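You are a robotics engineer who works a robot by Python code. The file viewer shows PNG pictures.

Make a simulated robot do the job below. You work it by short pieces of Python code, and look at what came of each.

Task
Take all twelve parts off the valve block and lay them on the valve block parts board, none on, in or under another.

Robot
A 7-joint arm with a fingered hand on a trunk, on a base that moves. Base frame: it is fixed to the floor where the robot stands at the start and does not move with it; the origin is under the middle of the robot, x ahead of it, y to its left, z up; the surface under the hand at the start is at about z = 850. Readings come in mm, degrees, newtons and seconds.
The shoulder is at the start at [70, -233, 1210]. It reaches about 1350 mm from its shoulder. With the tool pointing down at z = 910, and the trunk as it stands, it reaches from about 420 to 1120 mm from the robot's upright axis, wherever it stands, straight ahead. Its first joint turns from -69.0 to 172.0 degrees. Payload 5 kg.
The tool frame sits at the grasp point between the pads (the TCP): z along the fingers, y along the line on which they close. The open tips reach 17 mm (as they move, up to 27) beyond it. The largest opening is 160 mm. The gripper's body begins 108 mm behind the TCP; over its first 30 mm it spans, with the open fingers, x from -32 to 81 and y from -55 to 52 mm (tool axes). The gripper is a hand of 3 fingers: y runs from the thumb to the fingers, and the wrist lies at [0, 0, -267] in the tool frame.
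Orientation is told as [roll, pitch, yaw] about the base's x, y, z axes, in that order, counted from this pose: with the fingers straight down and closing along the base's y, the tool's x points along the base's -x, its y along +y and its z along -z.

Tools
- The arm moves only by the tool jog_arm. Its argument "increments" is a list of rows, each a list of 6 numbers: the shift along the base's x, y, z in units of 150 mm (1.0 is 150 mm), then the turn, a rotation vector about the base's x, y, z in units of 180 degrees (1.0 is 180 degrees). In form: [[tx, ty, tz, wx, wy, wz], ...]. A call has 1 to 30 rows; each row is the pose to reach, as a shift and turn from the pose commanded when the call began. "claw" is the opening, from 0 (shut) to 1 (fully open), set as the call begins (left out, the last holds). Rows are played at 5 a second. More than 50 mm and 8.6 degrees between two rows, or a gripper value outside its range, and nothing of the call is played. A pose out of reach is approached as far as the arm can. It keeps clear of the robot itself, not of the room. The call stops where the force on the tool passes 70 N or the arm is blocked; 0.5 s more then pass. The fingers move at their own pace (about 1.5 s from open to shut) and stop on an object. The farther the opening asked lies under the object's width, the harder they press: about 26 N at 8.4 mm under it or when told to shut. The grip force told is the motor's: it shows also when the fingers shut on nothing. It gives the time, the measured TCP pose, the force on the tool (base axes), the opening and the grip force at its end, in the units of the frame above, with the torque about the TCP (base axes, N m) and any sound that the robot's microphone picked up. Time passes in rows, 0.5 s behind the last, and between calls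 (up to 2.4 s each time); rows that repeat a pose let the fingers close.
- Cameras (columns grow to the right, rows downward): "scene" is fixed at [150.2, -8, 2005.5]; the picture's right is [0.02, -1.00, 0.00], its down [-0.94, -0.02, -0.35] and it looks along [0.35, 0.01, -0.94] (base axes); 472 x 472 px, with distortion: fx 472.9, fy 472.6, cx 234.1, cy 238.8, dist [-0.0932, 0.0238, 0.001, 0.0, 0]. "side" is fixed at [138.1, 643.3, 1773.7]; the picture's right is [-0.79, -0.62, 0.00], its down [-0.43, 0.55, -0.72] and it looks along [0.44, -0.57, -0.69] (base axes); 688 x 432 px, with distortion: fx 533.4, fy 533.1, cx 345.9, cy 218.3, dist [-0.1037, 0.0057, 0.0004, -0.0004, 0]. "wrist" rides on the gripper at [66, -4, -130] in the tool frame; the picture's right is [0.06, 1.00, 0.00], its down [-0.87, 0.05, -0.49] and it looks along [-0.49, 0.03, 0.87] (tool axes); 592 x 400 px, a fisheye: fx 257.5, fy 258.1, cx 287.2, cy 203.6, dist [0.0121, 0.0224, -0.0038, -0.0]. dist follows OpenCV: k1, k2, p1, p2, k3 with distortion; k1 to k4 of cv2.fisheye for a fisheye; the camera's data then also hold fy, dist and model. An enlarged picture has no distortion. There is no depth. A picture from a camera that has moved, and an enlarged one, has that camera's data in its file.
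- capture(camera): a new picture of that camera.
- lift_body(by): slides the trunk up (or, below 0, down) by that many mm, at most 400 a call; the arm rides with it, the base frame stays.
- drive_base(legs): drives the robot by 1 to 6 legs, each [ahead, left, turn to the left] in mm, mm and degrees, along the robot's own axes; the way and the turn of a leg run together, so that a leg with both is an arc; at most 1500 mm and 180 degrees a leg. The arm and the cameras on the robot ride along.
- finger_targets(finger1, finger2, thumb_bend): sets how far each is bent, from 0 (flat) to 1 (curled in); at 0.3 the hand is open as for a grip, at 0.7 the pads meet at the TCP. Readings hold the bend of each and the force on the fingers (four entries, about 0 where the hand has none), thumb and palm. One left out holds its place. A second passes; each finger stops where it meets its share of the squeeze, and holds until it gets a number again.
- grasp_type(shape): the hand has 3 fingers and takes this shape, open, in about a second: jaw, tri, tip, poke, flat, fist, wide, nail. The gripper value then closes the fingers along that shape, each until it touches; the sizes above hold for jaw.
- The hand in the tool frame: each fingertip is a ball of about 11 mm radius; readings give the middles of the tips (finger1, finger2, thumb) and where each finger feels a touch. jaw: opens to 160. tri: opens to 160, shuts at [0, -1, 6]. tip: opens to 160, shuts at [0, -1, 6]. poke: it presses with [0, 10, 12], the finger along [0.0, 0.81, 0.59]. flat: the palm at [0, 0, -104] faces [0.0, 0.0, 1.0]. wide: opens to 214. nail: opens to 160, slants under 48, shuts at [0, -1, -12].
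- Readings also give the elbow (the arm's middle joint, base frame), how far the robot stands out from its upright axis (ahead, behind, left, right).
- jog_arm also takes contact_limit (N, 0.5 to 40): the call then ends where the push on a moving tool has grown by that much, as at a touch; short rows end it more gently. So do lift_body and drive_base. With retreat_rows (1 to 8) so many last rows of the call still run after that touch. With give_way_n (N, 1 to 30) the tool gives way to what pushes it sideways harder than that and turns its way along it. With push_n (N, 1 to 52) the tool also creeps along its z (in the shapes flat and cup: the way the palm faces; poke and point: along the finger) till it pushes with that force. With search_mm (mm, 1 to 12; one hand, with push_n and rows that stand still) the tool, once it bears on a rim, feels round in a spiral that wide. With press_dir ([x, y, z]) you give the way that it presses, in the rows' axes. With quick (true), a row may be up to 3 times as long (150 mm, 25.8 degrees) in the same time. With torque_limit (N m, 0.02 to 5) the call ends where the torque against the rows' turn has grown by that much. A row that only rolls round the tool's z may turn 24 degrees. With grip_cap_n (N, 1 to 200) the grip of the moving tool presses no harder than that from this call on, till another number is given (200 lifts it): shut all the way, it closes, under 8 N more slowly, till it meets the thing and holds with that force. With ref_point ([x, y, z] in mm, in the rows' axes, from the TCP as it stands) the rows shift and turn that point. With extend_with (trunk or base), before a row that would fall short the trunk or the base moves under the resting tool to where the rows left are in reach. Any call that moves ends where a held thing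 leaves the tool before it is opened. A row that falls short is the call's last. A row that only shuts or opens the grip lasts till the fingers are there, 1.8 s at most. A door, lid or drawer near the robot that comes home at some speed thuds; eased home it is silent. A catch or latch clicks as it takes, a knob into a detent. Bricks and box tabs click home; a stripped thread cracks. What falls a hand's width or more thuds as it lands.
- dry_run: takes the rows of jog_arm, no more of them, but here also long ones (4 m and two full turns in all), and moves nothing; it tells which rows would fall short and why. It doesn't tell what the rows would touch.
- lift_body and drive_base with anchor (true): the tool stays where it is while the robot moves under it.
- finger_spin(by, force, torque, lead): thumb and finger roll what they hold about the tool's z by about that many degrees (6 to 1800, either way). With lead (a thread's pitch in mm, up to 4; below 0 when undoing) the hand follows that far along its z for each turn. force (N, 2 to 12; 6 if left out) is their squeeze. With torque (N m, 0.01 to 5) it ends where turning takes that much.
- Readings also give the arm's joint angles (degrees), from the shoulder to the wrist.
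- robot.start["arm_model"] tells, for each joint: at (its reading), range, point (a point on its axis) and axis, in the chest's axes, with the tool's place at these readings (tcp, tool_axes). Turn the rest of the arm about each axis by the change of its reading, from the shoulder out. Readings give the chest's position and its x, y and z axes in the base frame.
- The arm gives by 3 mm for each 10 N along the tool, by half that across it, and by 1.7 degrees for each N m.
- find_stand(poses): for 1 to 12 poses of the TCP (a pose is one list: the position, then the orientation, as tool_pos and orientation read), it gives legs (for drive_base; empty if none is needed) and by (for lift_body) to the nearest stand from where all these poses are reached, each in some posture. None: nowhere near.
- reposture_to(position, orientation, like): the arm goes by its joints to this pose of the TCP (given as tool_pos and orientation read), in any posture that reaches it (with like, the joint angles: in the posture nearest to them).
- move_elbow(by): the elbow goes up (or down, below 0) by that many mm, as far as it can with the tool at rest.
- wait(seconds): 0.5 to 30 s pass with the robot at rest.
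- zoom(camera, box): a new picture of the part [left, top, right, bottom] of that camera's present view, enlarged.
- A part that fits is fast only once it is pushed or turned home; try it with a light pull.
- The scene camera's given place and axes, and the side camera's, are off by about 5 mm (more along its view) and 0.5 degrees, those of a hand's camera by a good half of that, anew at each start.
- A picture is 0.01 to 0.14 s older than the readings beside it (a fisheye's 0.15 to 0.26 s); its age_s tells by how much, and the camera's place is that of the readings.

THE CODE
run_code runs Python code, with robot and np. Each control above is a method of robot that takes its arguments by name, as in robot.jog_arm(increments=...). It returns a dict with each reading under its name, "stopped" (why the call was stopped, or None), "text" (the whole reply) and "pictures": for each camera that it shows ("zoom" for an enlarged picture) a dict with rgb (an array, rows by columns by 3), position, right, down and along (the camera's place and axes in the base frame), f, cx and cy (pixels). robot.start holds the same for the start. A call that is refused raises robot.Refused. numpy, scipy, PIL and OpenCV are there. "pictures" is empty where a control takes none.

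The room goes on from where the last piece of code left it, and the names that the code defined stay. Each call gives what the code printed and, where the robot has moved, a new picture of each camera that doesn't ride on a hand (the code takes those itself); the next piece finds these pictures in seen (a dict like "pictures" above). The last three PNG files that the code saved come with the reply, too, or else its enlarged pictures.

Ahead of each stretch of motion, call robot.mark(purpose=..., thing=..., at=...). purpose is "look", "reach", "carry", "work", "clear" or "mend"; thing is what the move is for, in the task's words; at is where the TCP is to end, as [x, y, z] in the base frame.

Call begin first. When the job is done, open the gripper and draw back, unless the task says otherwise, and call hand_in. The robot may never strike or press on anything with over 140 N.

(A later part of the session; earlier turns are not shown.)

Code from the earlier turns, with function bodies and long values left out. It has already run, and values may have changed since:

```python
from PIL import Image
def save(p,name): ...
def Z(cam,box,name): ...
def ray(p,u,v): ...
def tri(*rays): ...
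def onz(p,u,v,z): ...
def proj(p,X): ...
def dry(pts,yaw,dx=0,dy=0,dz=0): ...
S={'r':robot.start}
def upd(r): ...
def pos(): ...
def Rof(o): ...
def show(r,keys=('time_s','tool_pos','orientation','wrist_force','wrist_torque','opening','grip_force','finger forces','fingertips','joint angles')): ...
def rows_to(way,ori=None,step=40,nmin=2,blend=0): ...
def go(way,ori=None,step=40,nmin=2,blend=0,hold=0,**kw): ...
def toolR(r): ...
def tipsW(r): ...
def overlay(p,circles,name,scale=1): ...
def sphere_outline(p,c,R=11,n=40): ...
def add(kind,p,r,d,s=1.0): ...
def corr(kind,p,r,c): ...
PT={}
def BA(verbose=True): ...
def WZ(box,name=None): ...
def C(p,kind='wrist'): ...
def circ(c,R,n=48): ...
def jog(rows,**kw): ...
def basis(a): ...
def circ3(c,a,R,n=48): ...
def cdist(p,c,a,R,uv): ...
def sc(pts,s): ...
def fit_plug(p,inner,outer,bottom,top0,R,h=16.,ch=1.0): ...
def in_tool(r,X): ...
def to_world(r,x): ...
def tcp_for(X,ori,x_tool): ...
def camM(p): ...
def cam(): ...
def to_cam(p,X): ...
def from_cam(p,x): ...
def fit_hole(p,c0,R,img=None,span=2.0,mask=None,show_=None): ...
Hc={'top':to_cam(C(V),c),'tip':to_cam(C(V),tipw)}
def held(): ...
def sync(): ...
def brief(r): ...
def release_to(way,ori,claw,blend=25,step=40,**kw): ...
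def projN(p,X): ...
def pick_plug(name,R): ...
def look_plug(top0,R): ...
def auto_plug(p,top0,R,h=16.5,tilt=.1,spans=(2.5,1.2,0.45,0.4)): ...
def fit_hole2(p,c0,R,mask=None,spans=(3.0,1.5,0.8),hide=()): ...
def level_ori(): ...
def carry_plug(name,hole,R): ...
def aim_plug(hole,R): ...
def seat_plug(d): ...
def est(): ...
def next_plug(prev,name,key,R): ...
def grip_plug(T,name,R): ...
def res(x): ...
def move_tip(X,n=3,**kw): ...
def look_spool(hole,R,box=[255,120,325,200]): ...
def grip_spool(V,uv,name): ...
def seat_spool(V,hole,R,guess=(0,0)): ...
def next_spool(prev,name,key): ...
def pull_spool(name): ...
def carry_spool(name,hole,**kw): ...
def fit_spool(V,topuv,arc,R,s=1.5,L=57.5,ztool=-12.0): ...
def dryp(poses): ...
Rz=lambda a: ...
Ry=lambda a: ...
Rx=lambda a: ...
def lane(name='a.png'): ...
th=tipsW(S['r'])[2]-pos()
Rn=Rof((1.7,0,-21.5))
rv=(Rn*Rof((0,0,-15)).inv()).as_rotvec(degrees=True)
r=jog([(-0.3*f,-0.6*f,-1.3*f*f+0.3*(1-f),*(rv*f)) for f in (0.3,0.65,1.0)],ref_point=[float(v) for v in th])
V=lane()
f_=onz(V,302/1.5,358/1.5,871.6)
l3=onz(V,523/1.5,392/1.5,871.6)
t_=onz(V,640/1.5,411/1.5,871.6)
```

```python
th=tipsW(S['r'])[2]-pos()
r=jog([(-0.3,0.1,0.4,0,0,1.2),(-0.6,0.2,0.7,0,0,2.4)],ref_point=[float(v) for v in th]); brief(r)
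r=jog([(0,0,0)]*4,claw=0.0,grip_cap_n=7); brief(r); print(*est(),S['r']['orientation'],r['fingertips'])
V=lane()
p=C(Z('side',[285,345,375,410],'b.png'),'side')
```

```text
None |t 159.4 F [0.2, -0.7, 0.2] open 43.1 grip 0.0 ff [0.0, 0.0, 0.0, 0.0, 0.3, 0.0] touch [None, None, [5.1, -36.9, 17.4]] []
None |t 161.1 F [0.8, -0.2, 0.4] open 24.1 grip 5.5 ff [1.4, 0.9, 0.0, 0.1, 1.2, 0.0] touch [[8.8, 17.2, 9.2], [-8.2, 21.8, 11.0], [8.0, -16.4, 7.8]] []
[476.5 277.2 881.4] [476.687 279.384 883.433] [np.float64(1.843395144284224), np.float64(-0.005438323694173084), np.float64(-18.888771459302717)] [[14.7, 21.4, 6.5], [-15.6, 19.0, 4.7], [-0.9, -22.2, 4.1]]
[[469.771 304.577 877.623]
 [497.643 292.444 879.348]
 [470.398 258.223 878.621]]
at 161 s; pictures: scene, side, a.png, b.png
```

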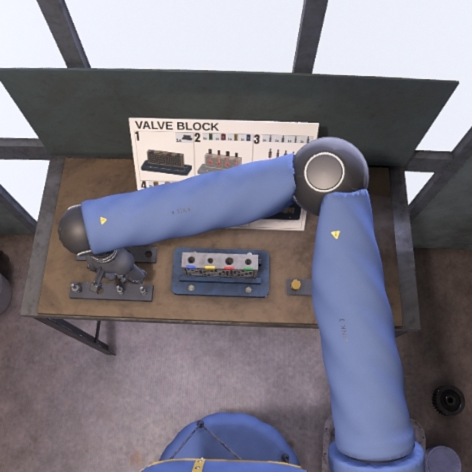

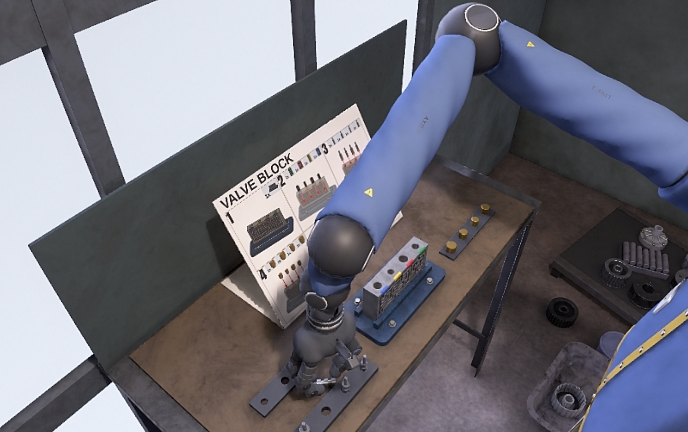

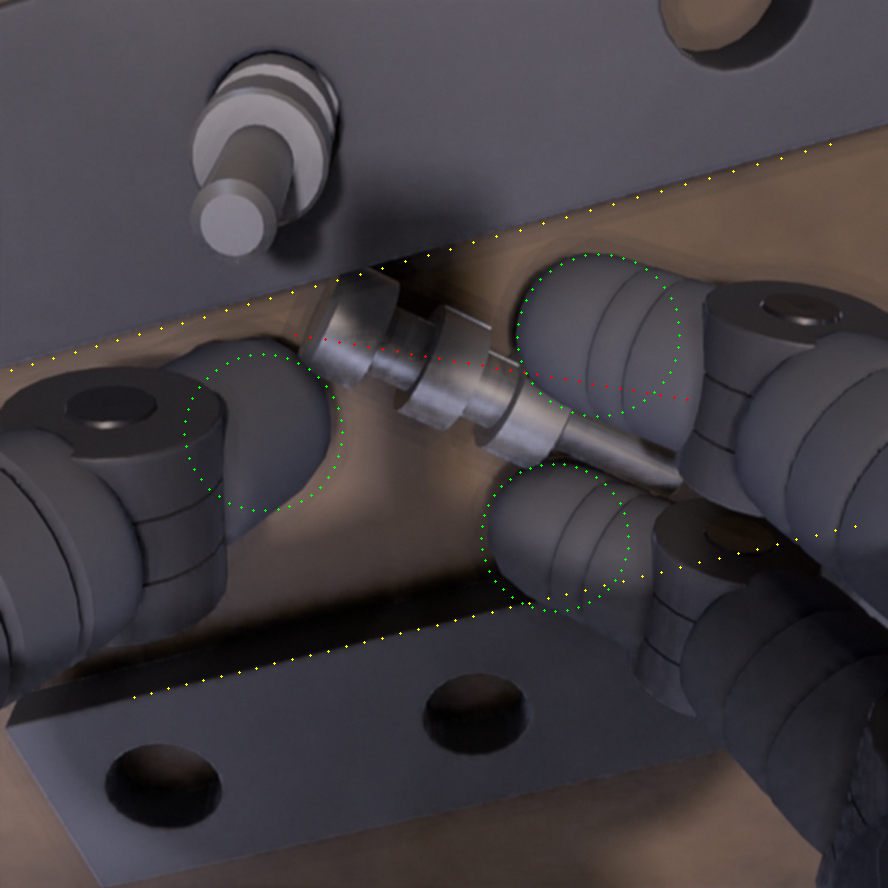

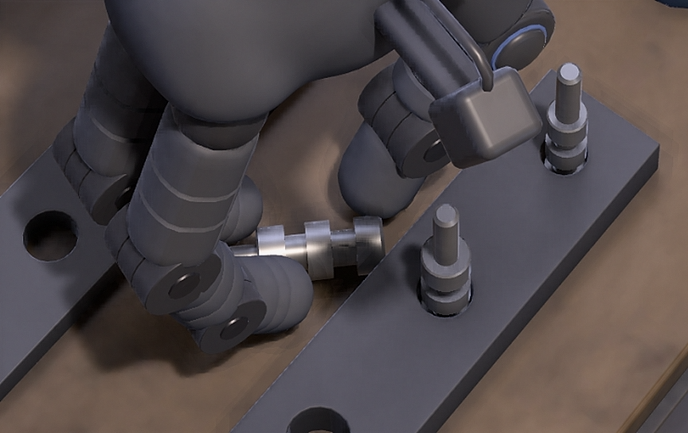

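```python
V=C(WZ([240,150,350,225])); overlay(V,[],'a.png',1.5)
p=C(Z('side',[305,365,350,398],'b.png'),'side')
```

```text
at 161 s; pictures: a.png, b.png
```

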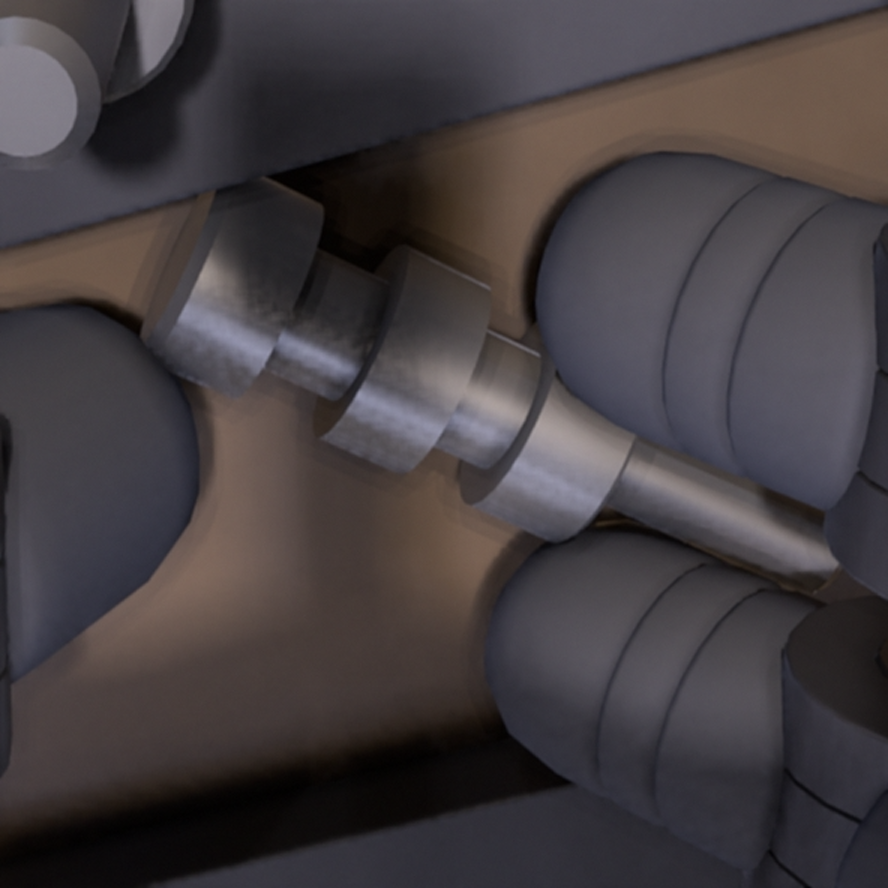

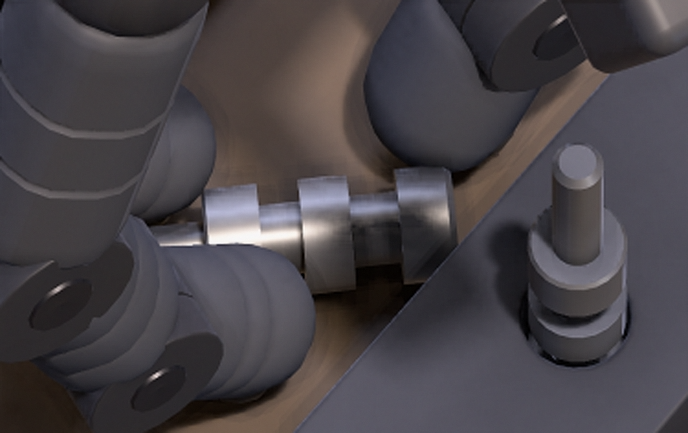

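```python
zb=871.9
sb=onz(V,192/1.5,256/1.5,zb); s2_=onz(V,800/1.5,540/1.5,zb); ax=(s2_-sb)/np.linalg.norm(s2_-sb); phi=np.degrees(np.arctan2(ax[1],ax[0])); print(sb,s2_,phi)
print('side',onz(p,452,226,871.2),onz(p,203,243,871.2))
print('wall B',onz(V,0,248/1.5,877.3),onz(V,885/1.5,12/1.5,877.3),'wall A',onz(V,150/1.5,886/1.5,872.5),onz(V,570/1.5,784/1.5,872.5))
def prof(s):
    s=np.asarray(s); return np.where((s<0)|(s>58),-99,np.where(s>37,3.5,np.where((s%14.8)<7.4,7.9,5.2)))
SS=np.arange(0,58,0.1)
def reach(s0,h):
    """lateral distance at which a ball (height h over the axis) touches the spool"""
    d=np.abs(SS-s0); m=d<10.5; rr=(prof(SS)[m]+np.sqrt(10.5**2-d[m]**2)).max(); return np.sqrt(rr*rr-h*h)
for ph in (phi,40,35,30):
  c_,s_=np.cos(np.radians(ph)),np.sin(np.radians(ph)); x0=453.4+7.9*s_-0.3
  sl=np.arctan(np.tan(np.radians(40))*s_); needB=(10.8+1.0*np.sin(sl))/np.cos(sl); needA=(10.5-3.8*np.sin(sl))/np.cos(sl)
  for st_ in (26,29,31,33,35):
    xt=x0+st_*c_-reach(st_,4.4)*s_; xa=x0+(st_+15)*c_+reach(st_+15,4.4)*s_
    print(round(ph),st_,'thumb margin',round(xt-453.4-needB,1),'finger margin',round(513.6-xa-needA,1))
```

```text
[458.531 270.722 871.9  ] [495.223 310.168 871.9  ] 47.07163560371021
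side [457.073 269.515 871.2  ] [483.508 293.805 871.2  ]
wall B [452.307 258.791 877.3  ] [453.157 321.866 877.3  ] wall A [512.805 249.162 872.5  ] [512.894 287.019 872.5  ]
47 26 thumb margin -2.7 finger margin 4.3
47 29 thumb margin -1.1 finger margin 3.7
47 31 thumb margin 0.2 finger margin 3.7
47 33 thumb margin 1.6 finger margin 2.3
47 35 thumb margin 3.0 finger margin 0.9
40 26 thumb margin 0.8 finger margin 3.2
40 29 thumb margin 2.7 finger margin 2.1
40 31 thumb margin 4.2 finger margin 1.8
40 33 thumb margin 5.8 finger margin 0.2
40 35 thumb margin 7.3 finger margin -1.3
35 26 thumb margin 3.2 finger margin 2.8
35 29 thumb margin 5.3 finger margin 1.4
35 31 thumb margin 6.9 finger margin 0.8
35 33 thumb margin 8.5 finger margin -0.8
35 35 thumb margin 10.2 finger margin -2.4
30 26 thumb margin 5.4 finger margin 2.7
30 29 thumb margin 7.7 finger margin 1.1
30 31 thumb margin 9.4 finger margin 0.3
30 33 thumb margin 11.2 finger margin -1.5
30 35 thumb margin 12.9 finger margin -3.2
at 161 s; pictures: none, as the robot has not moved
```

```python
print([l for l in r['text'].split('\n') if 'joint' in l])
print('neg:',dryp([((480,285,940),Rz(-19)),((482,290,950),Rz(-80)),((482,294,945),Rz(-133)),((482,294,882),Rz(-133)),((482,294,905),Rz(-133)),((533,275,905),Rz(-90)),((533,275,890),Rz(-90))]))
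```

```text
['joint angles: [108.8, -5.9, -106.0, 100.6, -67.6, 13.7, 125.9]', "joints allow a turn about the tool's z of: [50.0, -220.0]"]
neg: would fall short: row 2, 3, 4, 5, 6, 7 (row 2: joint 5, 7 at its end (1 is at the shoulder); short by 2.0 mm and 9.0 degrees; another posture of the arm reaches the last pose; with extend_with the robot looks for a place from which the rows are in reach)
fingertips at the last pose, as now bent (base frame): [[554.0, 289.0, 882.0], [551.0, 259.0, 883.0], [510.0, 274.0, 884.0]]
at 161 s; pictures: scene, side
```

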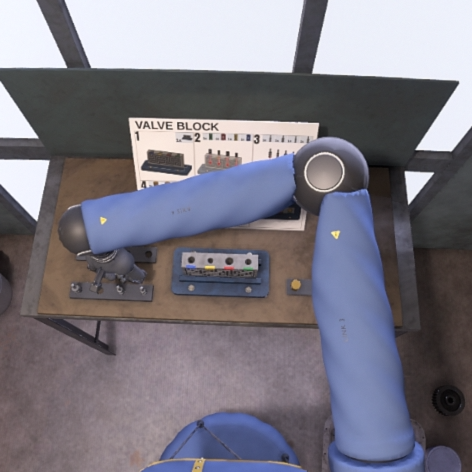

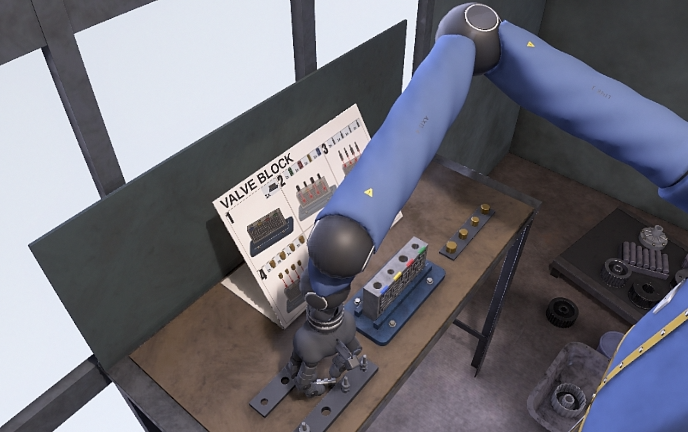

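```python
print(r['bend'])
n_=np.array([ax[1],-ax[0],0]); Gc=sb+ax*33; Gc[2]=0
T=Gc-n_*1.0; print(T)
robot.mark(purpose='mend',thing='fallen spool from the blue mark',at=[float(T[0]),float(T[1]),882.])
r=upd(robot.finger_targets(thumb_bend=r['bend'][2]-0.03)); brief(r)
r=jog([(0,0,5),(0,0,18),(1,3,42),(3,8,66)]); brief(r); sync()
# spin by +246 degrees in two calls while drifting over the grip point
for k,(ang,tgt) in enumerate(((123,(T[0],T[1],952)),(123,(T[0],T[1],945)))):
    d=np.array(tgt)-pos(); n=15
    rows=[(*(d*(i+1)/n),0,0,ang*(i+1)/n) for i in range(n)]
    r=jog(rows,claw=0.125); sync(); print(r['stopped'],r['orientation'],r['joint angles'])
print(*est(),r['fingertips'],r['opening'])
V=lane()
```

```text
[0.65, 0.66, 0.64]
[480.275 295.566   0.   ]
None |t 162.1 F [0.3, -0.4, 0.1] open 36.4 grip 1.1 ff [0.9, 0.9, 0.0, 0.0, 0.1, 0.0] touch [[7.4, 17.1, 9.6], [-7.5, 19.7, 9.0], None] []
stopped in row 3: the held thing left the tool; the commanded pose is now the measured one |t 163.1 F [-0.5, 0.0, -0.4] open 36.7 grip 0.1 ff [0.1, 0.0, 0.0, 0.0, 0.0, 0.0] touch None []
None [2.0, 0.0, 104.0] [125.5, -11.5, -116.5, 97.7, -51.2, 31.8, 7.5]
None [1.8, -0.3, -133.1] [130.2, -14.6, -121.0, 99.6, -44.4, 31.3, -111.0]
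[481.047 294.709 946.639] [481.047 294.709 946.639] [[14.9, 19.9, 7.3], [-14.6, 19.5, 6.0], [-0.2, -21.9, 4.7]] 19.7
[[505.884 291.847 939.838]
 [485.428 270.595 941.278]
 [464.995 309.396 941.313]]
at 170 s; pictures: scene, side, a.png
```

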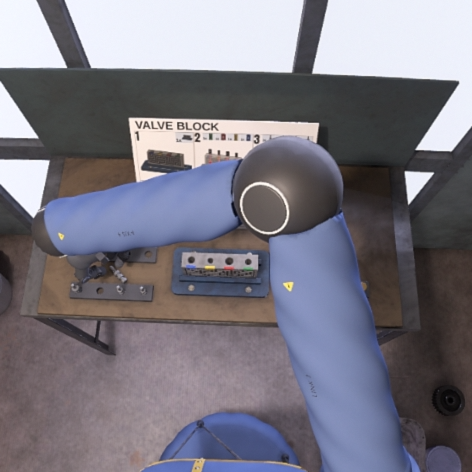

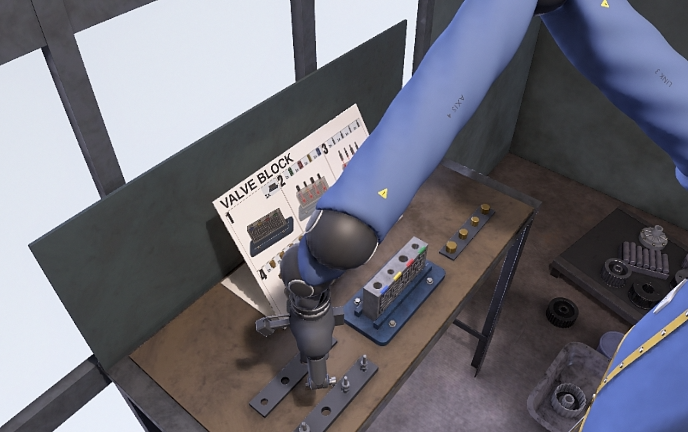

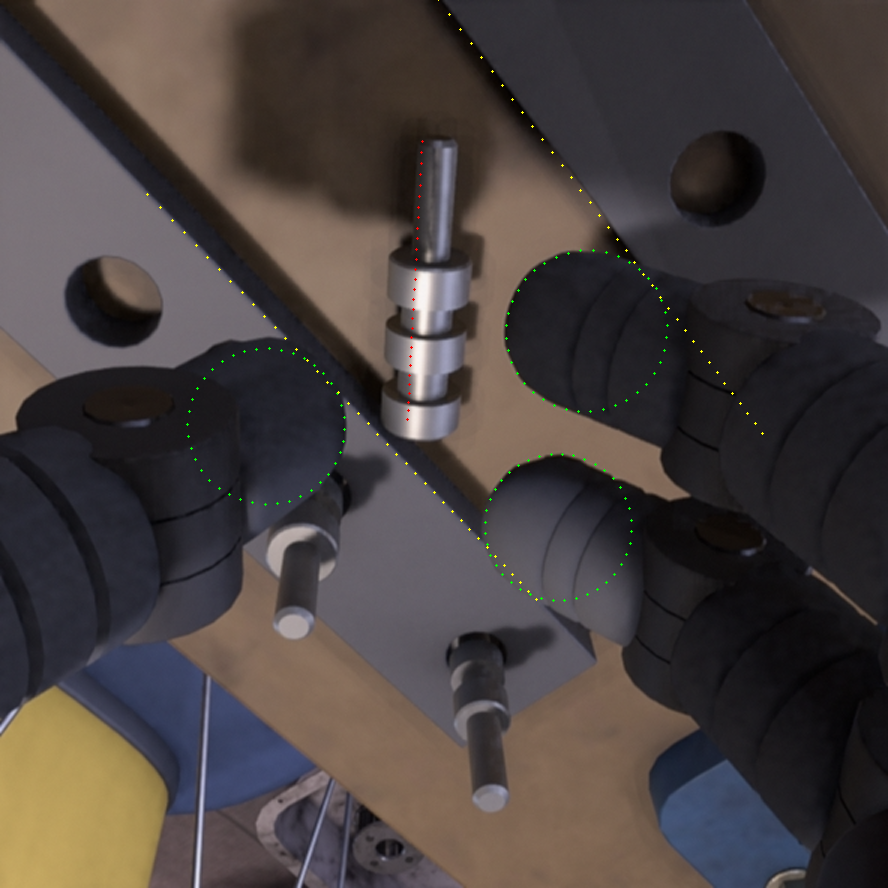

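```python
V=C(WZ([235,95,345,205])); overlay(V,[],'a.png',1.5)
q=C(Z('scene',[60,255,165,315],'b.png'),'scene')
```

```text
at 170 s; pictures: a.png, b.png
```

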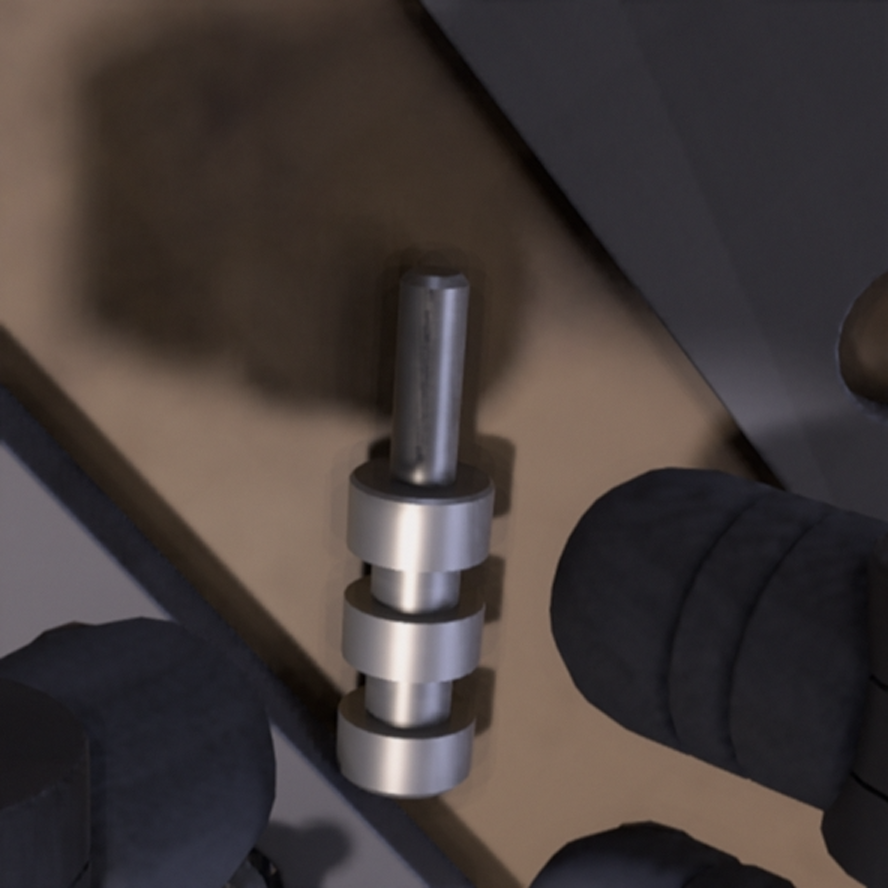

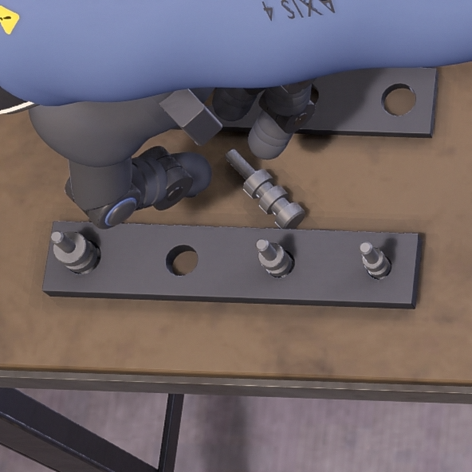

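```python
zb=871.2; f=lambda u,v,z=zb: onz(V,u/1.5,v/1.5,z)
tipp=f(436,268); sh=f(422,482); ft=f(404,768); print(ft,sh,tipp,np.linalg.norm(tipp-ft),np.linalg.norm(sh-ft))
ax=(tipp-ft)/np.linalg.norm(tipp-ft); phi=np.degrees(np.arctan2(ax[1],ax[0])); n_=np.array([ax[1],-ax[0],0]); sb=sh-ax*37; print(phi)
wB=[f(0,438,876.6),f(165,615,876.6),f(430,885,876.6)]; wA=[f(420,0,871.8),f(790,485,871.8)]; print(wB,wA)
xB=np.mean([w[0] for w in wB]); xA=np.mean([w[0] for w in wA])
s_=np.sin(np.radians(phi)); sl=np.arctan(np.tan(np.radians(40))*s_); needB=(10.8+1.0*np.sin(sl))/np.cos(sl); needA=(10.5-3.8*np.sin(sl))/np.cos(sl)
for st_ in (30,31,32,33,34):
    G_=sb+ax*st_
    print(st_,'thumb room',(G_[0]-xB-needB)/s_,'needs',reach(st_,4.4),'| finger1 room',(xA-needA-(G_+15*ax)[0])/s_,'needs',reach(st_+15,4.4),'finger2 needs',reach(st_-15,4.4))
print(r['bend'])
```

```text
[459.693 267.837 871.2  ] [483.691 293.492 871.2  ] [499.428 310.234 871.2  ] 58.1067172151664 35.12936558902542
46.85558077971988
[array([453.944, 327.266, 876.6  ]), array([453.399, 301.641, 876.6  ]), array([453.658, 255.962, 876.6  ])] [array([514.411, 330.962, 871.8  ]), array([514.563, 267.181, 871.8  ])]
30 thumb room 16.39421864510432 needs 17.866169147301832 | finger1 room 21.024130537471187 needs 14.026817779489757 finger2 needs 17.866169147301832
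31 thumb room 17.33145730132949 needs 17.866169147301832 | finger1 room 20.086891881246018 needs 13.290598180668919 finger2 needs 17.866169147301832
32 thumb room 18.268695957554737 needs 17.866169147301832 | finger1 room 19.14965322502077 needs 13.290598180668919 finger2 needs 17.866169147301832
33 thumb room 19.205934613779984 needs 17.866169147301832 | finger1 room 18.212414568795523 needs 13.290598180668919 finger2 needs 17.866169147301832
34 thumb room 20.143173270005153 needs 17.866169147301832 | finger1 room 17.275175912570354 needs 13.290598180668919 finger2 needs 17.866169147301832
[0.65, 0.65, 0.65]
at 170 s; pictures: none, as the robot has not moved
```

```python
r=upd(robot.finger_targets(finger1=0.68)); print(r['fingertips'],r['bend']); sync()
O4=(2.5,0,phi-180)
T=sb+ax*33.2+n_*2.9; T[2]=893; print(T)
r=go([(T[0],T[1],915),T],ori=O4,step=18,blend=8); brief(r); print(*est(),r['fingertips'])
def lane2():
    V=C(WZ([215,110,365,260])); overlay(V,[(sphere_outline(V,t,10.5),(0,255,0)) for t in tipsW(S['r'])]+[([sb+ax*s_ for s_ in range(0,60,2)],(255,0,0))]+[([(xB,y,876.6) for y in range(240,350,3)],(255,255,0)),([(xA,y,871.8) for y in range(240,350,3)],(255,255,0))],'a.png',1.5)
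    print([( round((t-sb)@ax,1),round((t-sb)@n_,1),round(t[2],1)) for t in tipsW(S['r'])]); return V
V=lane2()
```

```text
[[15.1, 14.8, 5.5], [-14.6, 19.5, 6.0], [-0.2, -21.9, 4.7]] [0.68, 0.65, 0.65]
[483.208 288.736 893.   ]
None |t 172.2 F [-0.8, -0.1, 0.2] open 24.8 grip 0.1 ff [0.1, 0.1, 0.0, 0.0, 0.0, 0.0] touch None []
[481.5 289.6 891.1] [481.161 288.68  892.666] [[15.1, 14.8, 5.5], [-14.6, 19.5, 6.0], [-0.2, -21.9, 4.7]]
[(np.float64(46.9), np.float64(16.5), np.float64(887.8)), (np.float64(17.2), np.float64(21.2), np.float64(887.6)), (np.float64(31.5), np.float64(-20.2), np.float64(887.0))]
at 172 s; pictures: scene, side, a.png
```

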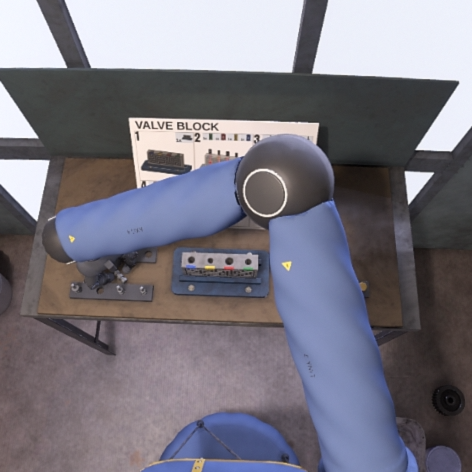

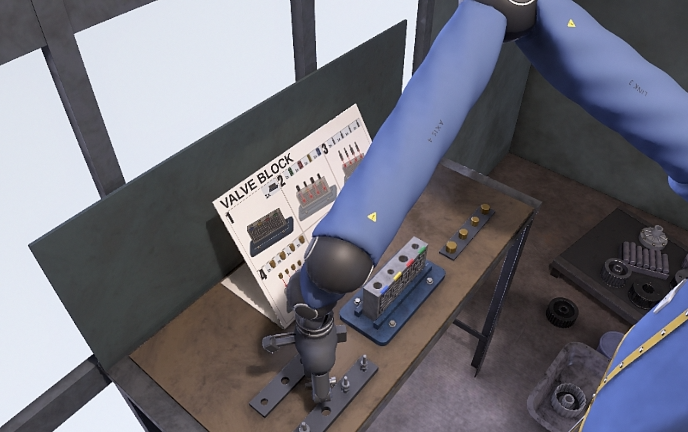

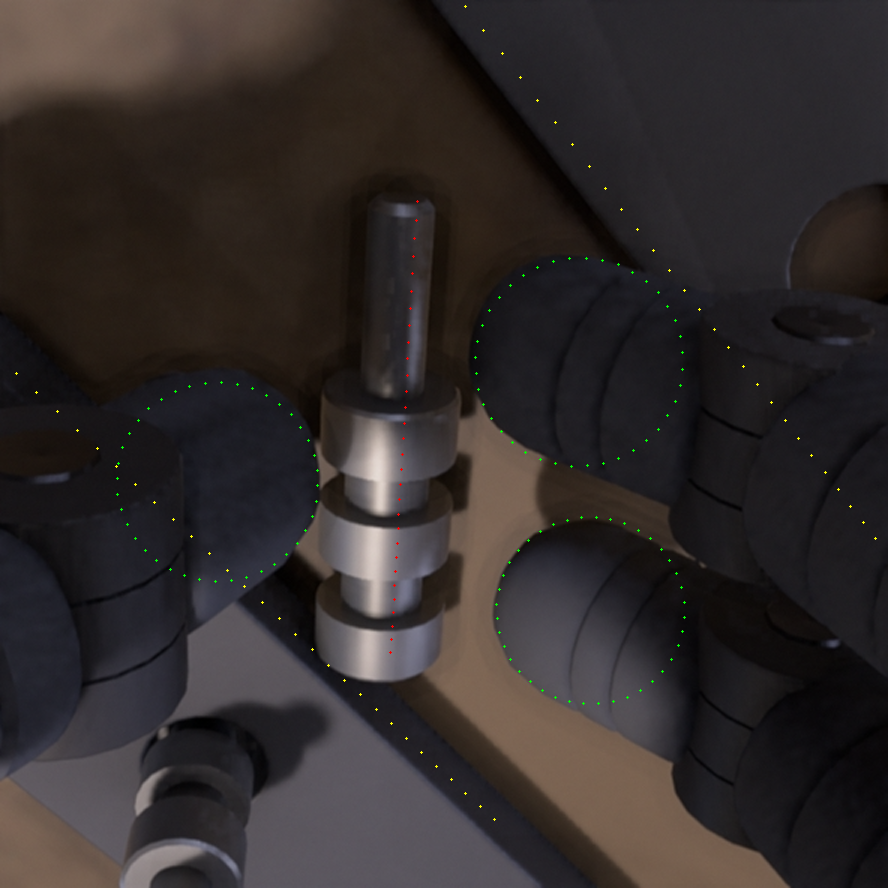

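```python
r=jog([(-0.2,0.2,z) for z in (-3,-6.5,-9,-11,-12)],contact_limit=2.5); brief(r); print(*est())
V=lane2(); Image.open('a.png').resize((592,592)).save('b.png')
if pos()[2]<885:
    r=jog([(0,0,0)]*4,claw=0.0,grip_cap_n=8); brief(r); print(*est(),r['fingertips'])
    V=lane2()
```

```text
stopped in row 5: the force on the tool changed by as much as was asked; the commanded pose now lies on the row's line, as far along as the tool got |t 173.8 F [1.3, -0.9, 0.6] open 24.9 grip 0.4 ff [0.0, 0.0, 0.1, 0.0, 0.9, 0.0] touch [None, None, [-0.4, -26.5, 14.4]] []
[482.2 289.6 880.5] [482.541 290.267 882.25 ]
[(np.float64(49.0), np.float64(16.4), np.float64(877.4)), (np.float64(19.3), np.float64(21.1), np.float64(877.2)), (np.float64(34.2), np.float64(-20.2), np.float64(877.3))]
None |t 175.0 F [-0.3, 0.0, 0.5] open 7.2 grip 4.6 ff [2.3, 2.2, 0.0, 0.0, 5.1, 0.1] touch [[15.2, 2.4, 10.6], [-15.4, 5.4, 9.6], [0.0, -9.9, 10.0]] []
[482.  289.7 880.8] [482.362 290.37  882.543] [[15.0, 10.3, 6.4], [-14.4, 15.0, 6.3], [0.2, -17.7, 5.3]]
[(np.float64(48.8), np.float64(11.7), np.float64(876.6)), (np.float64(19.4), np.float64(16.5), np.float64(876.9)), (np.float64(34.0), np.float64(-16.3), np.float64(876.5))]
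at 175 s; pictures: scene, side, b.png, a.png
```

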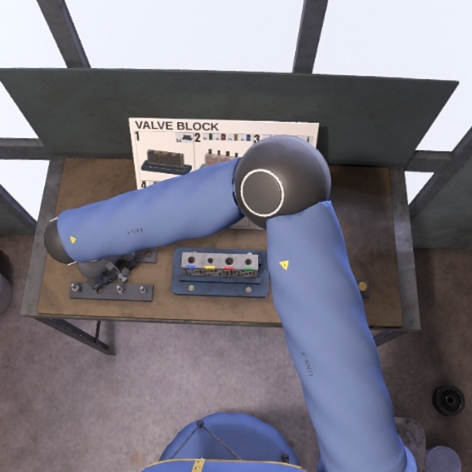

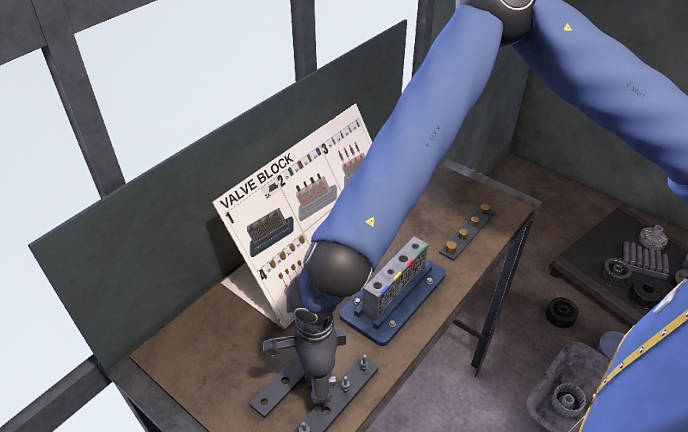

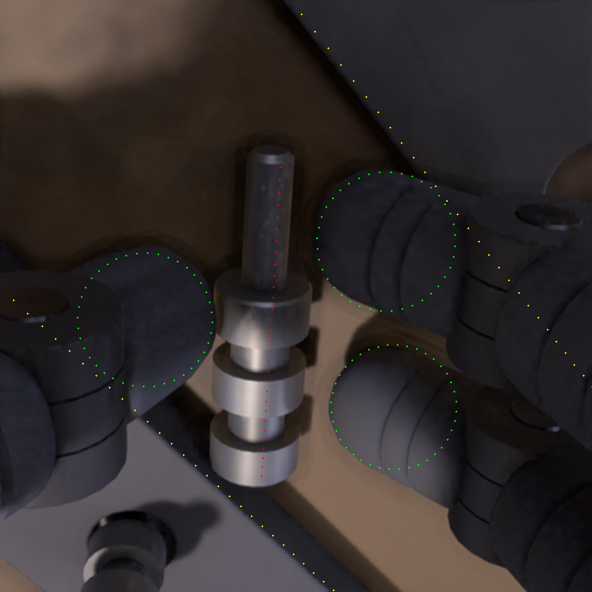

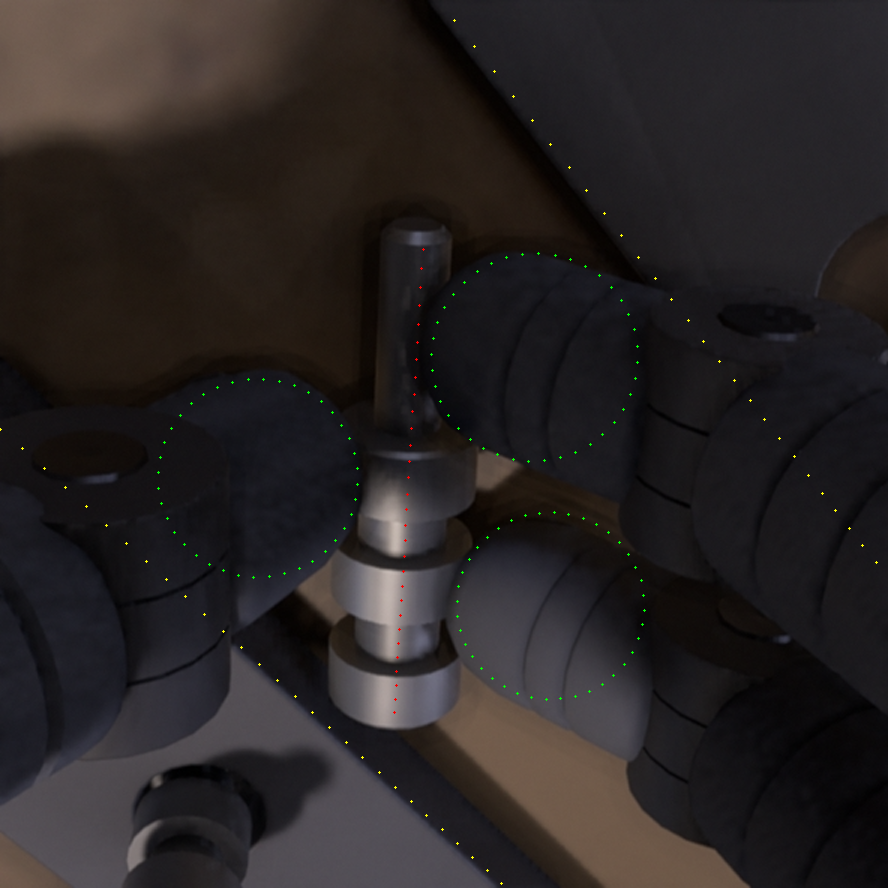

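```python
f=lambda u,v,z=872.0: onz(V,u/1.5,v/1.5,z)
sh=f(408,434); a_=f(417,225)-f(394,700); a_/=np.linalg.norm(a_); print(sh,np.degrees(np.arctan2(a_[1],a_[0])))
sh_t=in_tool(S['r'],sh); Hc['sh']=to_cam(V,sh); Hc['ax']=camM(V).T@a_
dyaw=89.7-np.degrees(np.arctan2(a_[1],a_[0])); o=np.array(S['r']['orientation'])+[0,0,dyaw]
T=tcp_for([433.3,334.6,872.0+19],o,sh_t); print(T,o)
robot.mark(purpose='carry',thing='spool from the blue mark',at=list(map(float,T-[0,0,6])))
r=jog([(0,0,z) for z in (2,6,12,19)]); brief(r); sync()
if r['stopped'] is None and min(r['finger forces'][i] for i in (0,1,4))>1:
    r=go([(470,T[1]-4,T[2]),T],ori=o,step=14,blend=15); brief(r); print(*est())
V=C(WZ([215,110,365,260])); sh=from_cam(V,Hc['sh']); a_=camM(V)@Hc['ax']; print(sh,a_)
overlay(V,[([sh+a_*s_ for s_ in range(-36,22,2)],(255,0,0)),(circ(PT['B2'],8.9),(0,255,0))],'a.png',1.5)
p=C(Z('side',[290,370,370,432],'b.png'),'side')
```

```text
[483.862 294.197 872.   ] 47.48029906489667
[434.761 330.758 901.543] [  2.509  -0.176 -90.817]
stopped in row 4: the held thing left the tool; the commanded pose is now the measured one |t 176.4 F [0.8, -0.6, 0.1] open 0.0 grip 5.6 ff [0.0, 0.0, 0.0, 0.1, 0.0, 0.1] touch None []
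[484.085 292.987 886.682] [0.675 0.738 0.002]
at 176 s; pictures: scene, side, a.png, b.png
```

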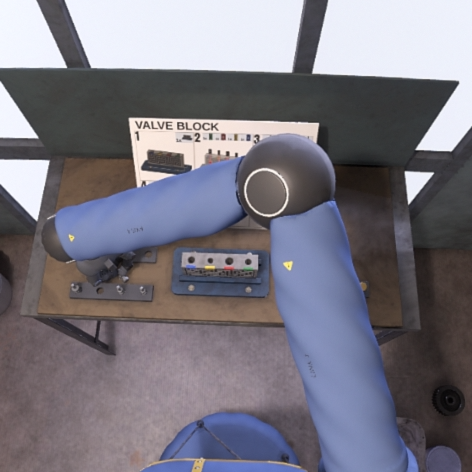

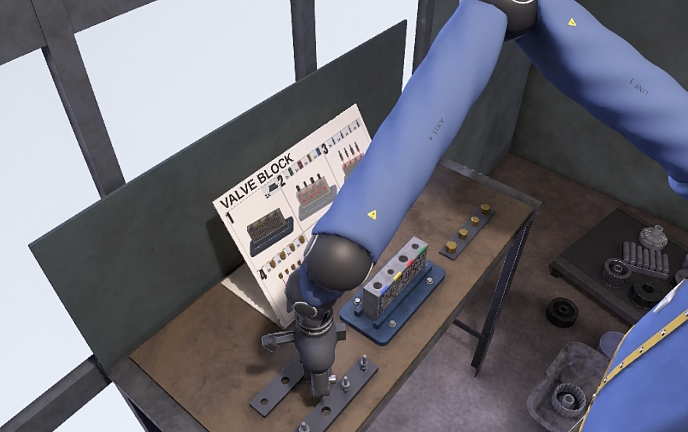

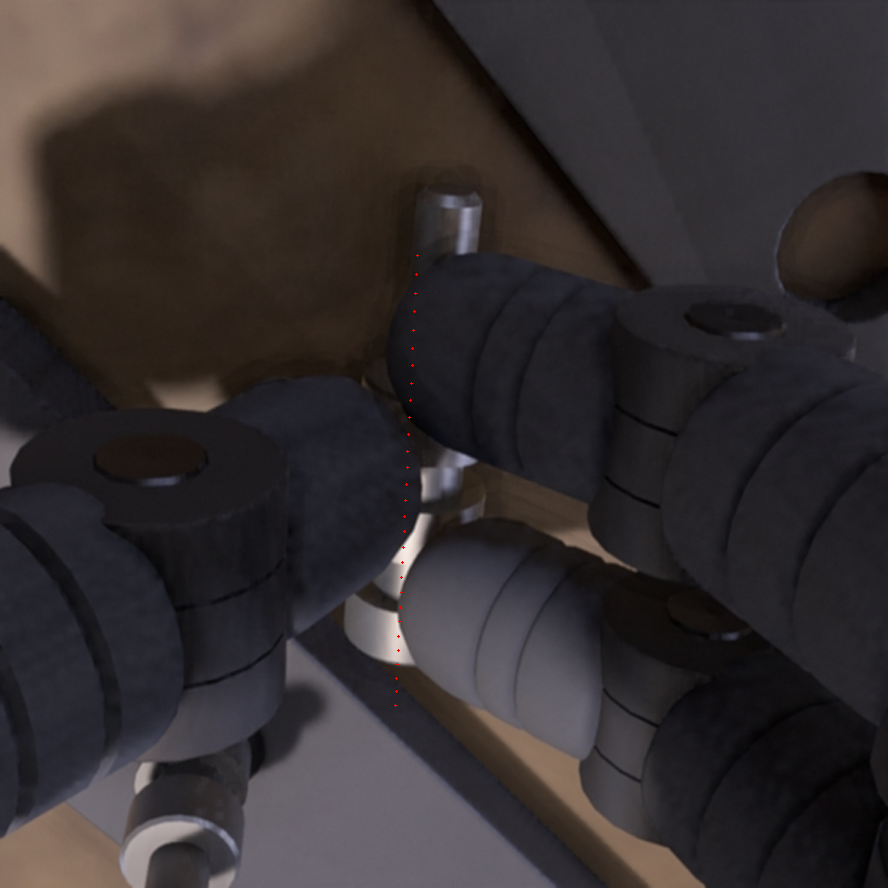

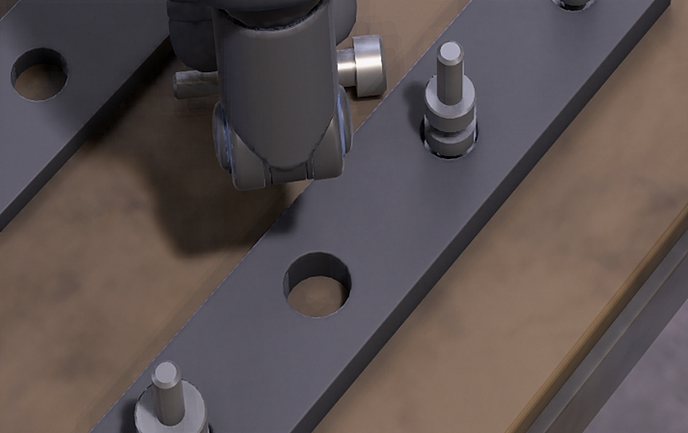

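```python
pp=C(robot.zoom(camera='side',box=[400,208,445,252])['pictures']['zoom'],'side')
def ony(p,u,v,y):
    o,d=ray(p,u,v); return o+d*(y-o[1])/d[1]
for yy in (-26.3,-25.3,-24.3):
    print('thumb joint',ony(pp,138/2,210/2,yy)-[514.86,-36.26,1014.9],' finger distal',ony(pp,842/2,697/2,yy+14.7)-[470.47,-21.5,1014.3],' finger mid',ony(pp,1072/2,547/2,yy+14.7)-[470.47,-21.5,1014.3])
robot.mark(purpose='mend',thing='fallen spool from the blue mark',at=[480.,288.,868.])
r=jog([(0,0,8),(0,0,20),(0,0,30)]); brief(r)
if r['stopped'] is None:
    r=upd(robot.grasp_type(shape='nail')); brief(r); print(*est())
V=C(WZ([235,110,345,220])); overlay(V,[],'a.png',1.5)
```

```text
thumb joint [26.416  9.96   3.334]  finger distal [-23.312   9.9     4.952]  finger mid [-44.416   9.9    39.807]
thumb joint [25.815 10.96   4.459]  finger distal [-23.783  10.9     6.1  ]  finger mid [-44.855  10.9    40.902]
thumb joint [25.214 11.96   5.583]  finger distal [-24.254  11.9     7.248]  finger mid [-45.293  11.9    41.997]
None |t 177.4 F [0.2, 0.2, -0.6] open 0.0 grip 8.4 ff [0.0, 0.0, 0.0, 0.1, 0.0, 0.0] touch None []
None |t 178.3 F [0.2, -0.2, 0.0] open 159.8 grip 0.0 ff [0.0, 0.1, 0.1, 0.1, 0.0, 0.1] touch None []
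[482.5 289.6 925.7] [482.983 288.743 926.705]
at 178 s; pictures: scene, side, a.png
```

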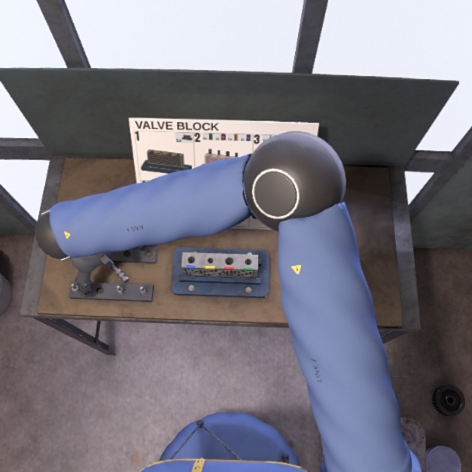

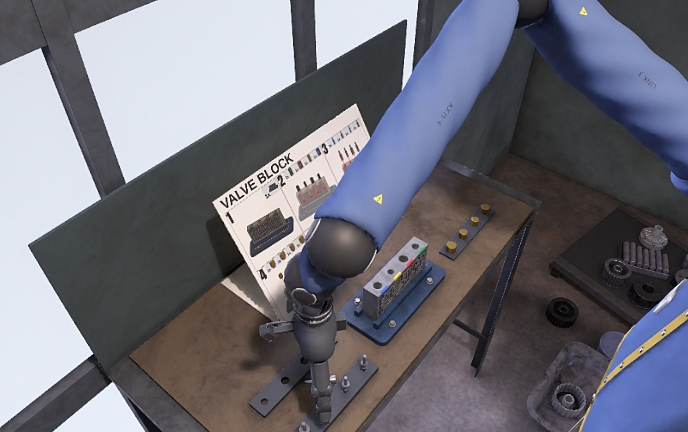

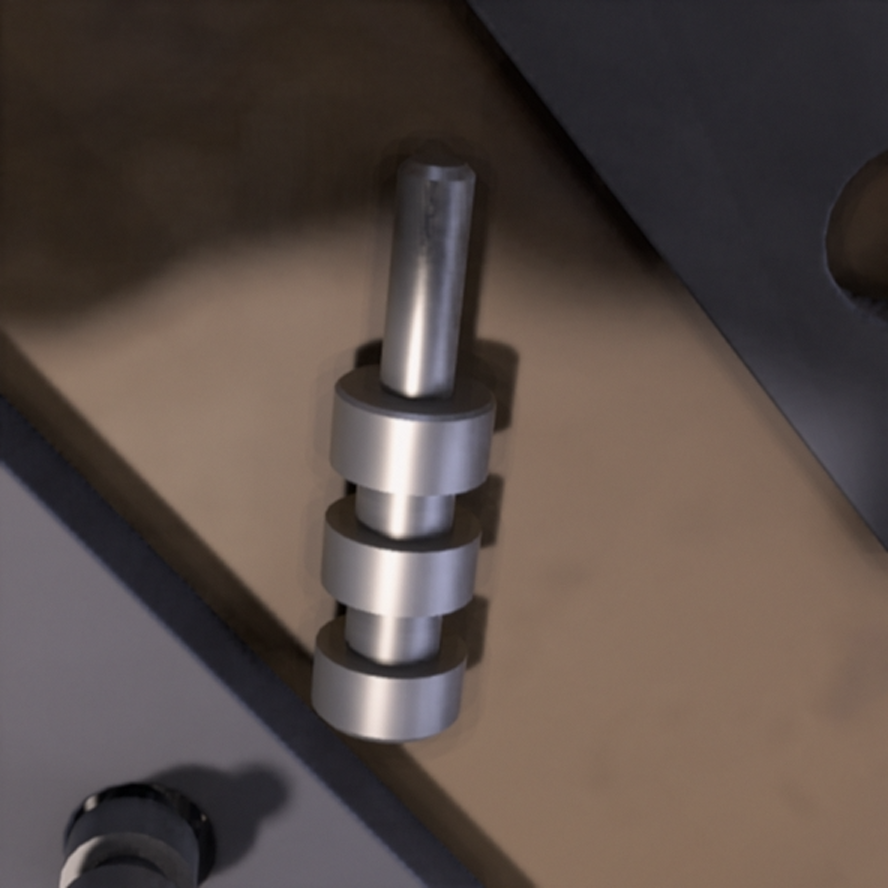

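```python
f=lambda u,v,z=871.2: onz(V,u/1.5,v/1.5,z)
tipp=f(437,160); sh=f(416,391); ft=f(386,712); ax=(tipp-ft)/np.linalg.norm(tipp-ft); phi=np.degrees(np.arctan2(ax[1],ax[0])); n_=np.array([ax[1],-ax[0],0]); sb=sh-ax*36.5
wB=[f(0,462,876.6),f(250,705,876.6),f(430,885,876.6)]; wA=[f(468,0,871.8),f(886,548,871.8)]; xB=np.mean([w[0] for w in wB]); xA=np.mean([w[0] for w in wA])
print(ft,sh,tipp,phi,xB,xA,'rim',sh-n_*7.9,'corner',ft+n_*7.9)
rim=sh-n_*7.9; cor=ft+n_*7.9
ymid=((rim[1]+10)+(cor[1]-10.3))/2; T=np.array([xB+27.6,ymid-1.0,880.]); print(T,(rim[1]+10)-(cor[1]-10.3))
O5=(1.5,0,-175)
r=go([(T[0],T[1],905),T],ori=O5,blend=8,claw=0.27); brief(r); print(*est(),r['fingertips'])
def lane3():
    V=C(WZ([190,115,390,275])); overlay(V,[(sphere_outline(V,t,10.5),(0,255,0)) for t in tipsW(S['r'])]+[([sb+ax*s_ for s_ in range(0,60,2)],(255,0,0))]+[([(xB,y,876.6) for y in range(220,350,3)],(255,255,0)),([(xA,y,871.8) for y in range(220,350,3)],(255,255,0))],'a.png',1.5)
    print(tipsW(S['r'])); return V
V=lane3()
```

```text
[462.006 264.8   871.2  ] [487.425 290.311 871.2  ] [503.18 306.2  871.2 ] 45.15743697112792 453.52604636995267 513.9635525438343 rim [481.824 295.882 871.2  ] corner [467.608 259.229 871.2  ]
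[481.126 276.406 880.   ] 56.952983790576695
None |t 180.2 F [-0.6, 0.6, 0.4] open 51.9 grip 3.2 ff [0.0, 0.0, 0.0, 0.0, 0.0, 0.1] touch None []
[481.5 276.3 877.2] [481.265 276.886 878.707] [[15.3, 33.6, -11.1], [-14.5, 32.1, -11.7], [-0.2, -39.5, -4.7]]
[[499.341 244.988 890.625]
 [469.521 243.971 891.207]
 [477.711 316.33  882.429]]
at 180 s; pictures: scene, side, a.png
```

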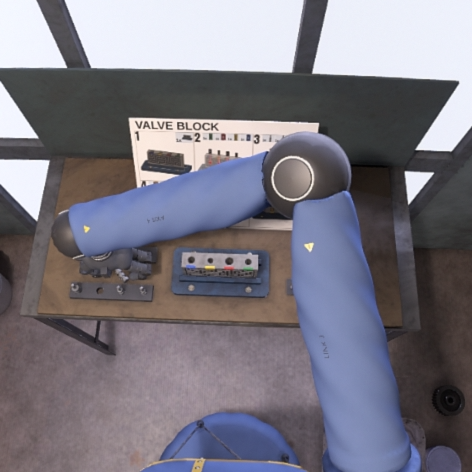

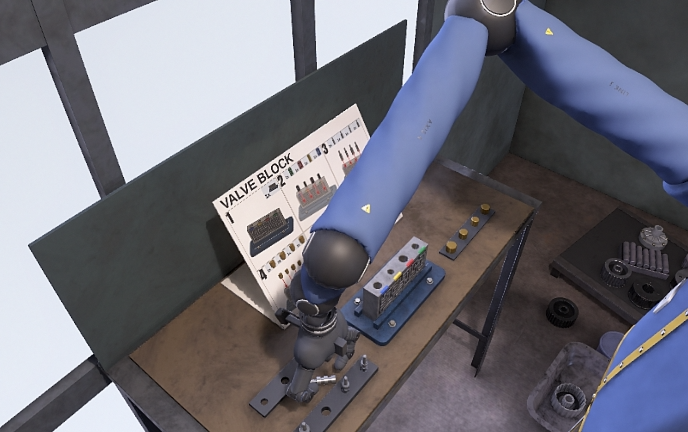

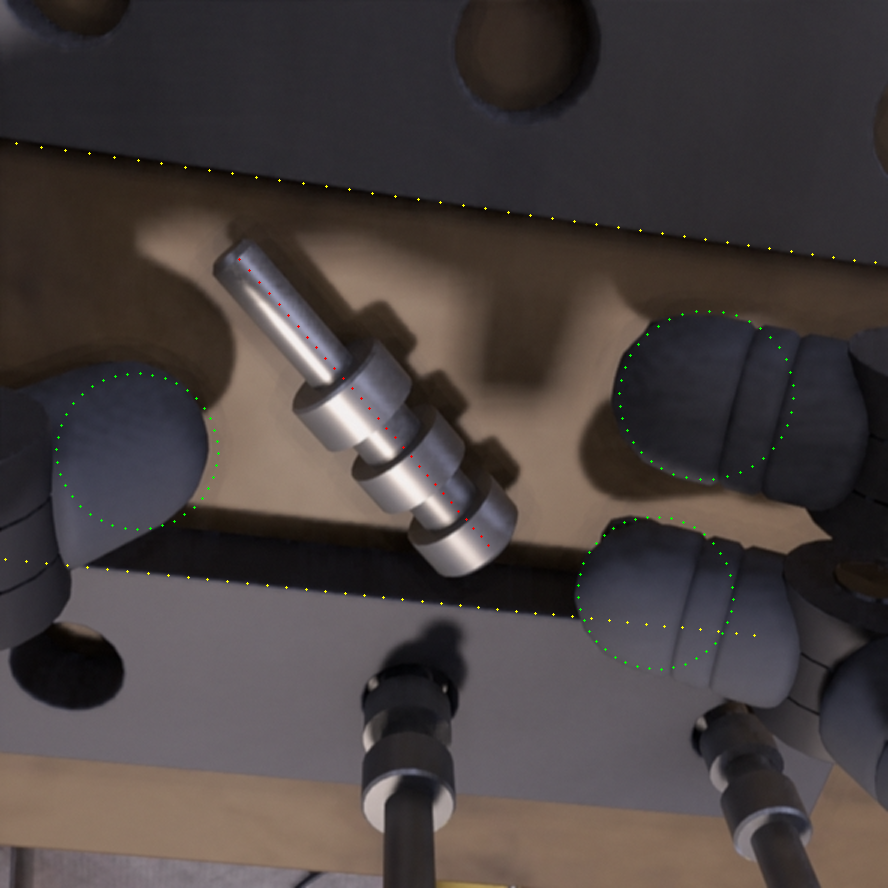

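```python
r=jog([(-0.3,0.5,-1),(-0.5,1.0,-3),(-0.5,1.0,-5),(-0.5,1.0,-6)],claw=0.235,contact_limit=2.5); brief(r); print(*est(),r['fingertips'])
V=lane3()
```

```text
None |t 181.5 F [-0.2, 0.6, -0.1] open 36.9 grip 0.1 ff [0.1, 0.0, 0.0, 0.0, 0.0, 0.1] touch None []
[479.8 277.5 873.8] [481.229 277.245 873.822] [[14.8, 28.8, -11.1], [-15.2, 29.2, -12.0], [0.6, -31.3, -12.3]]
[[498.477 250.159 885.677]
 [468.626 247.155 886.607]
 [479.063 308.794 885.281]]
at 182 s; pictures: scene, side, a.png
```

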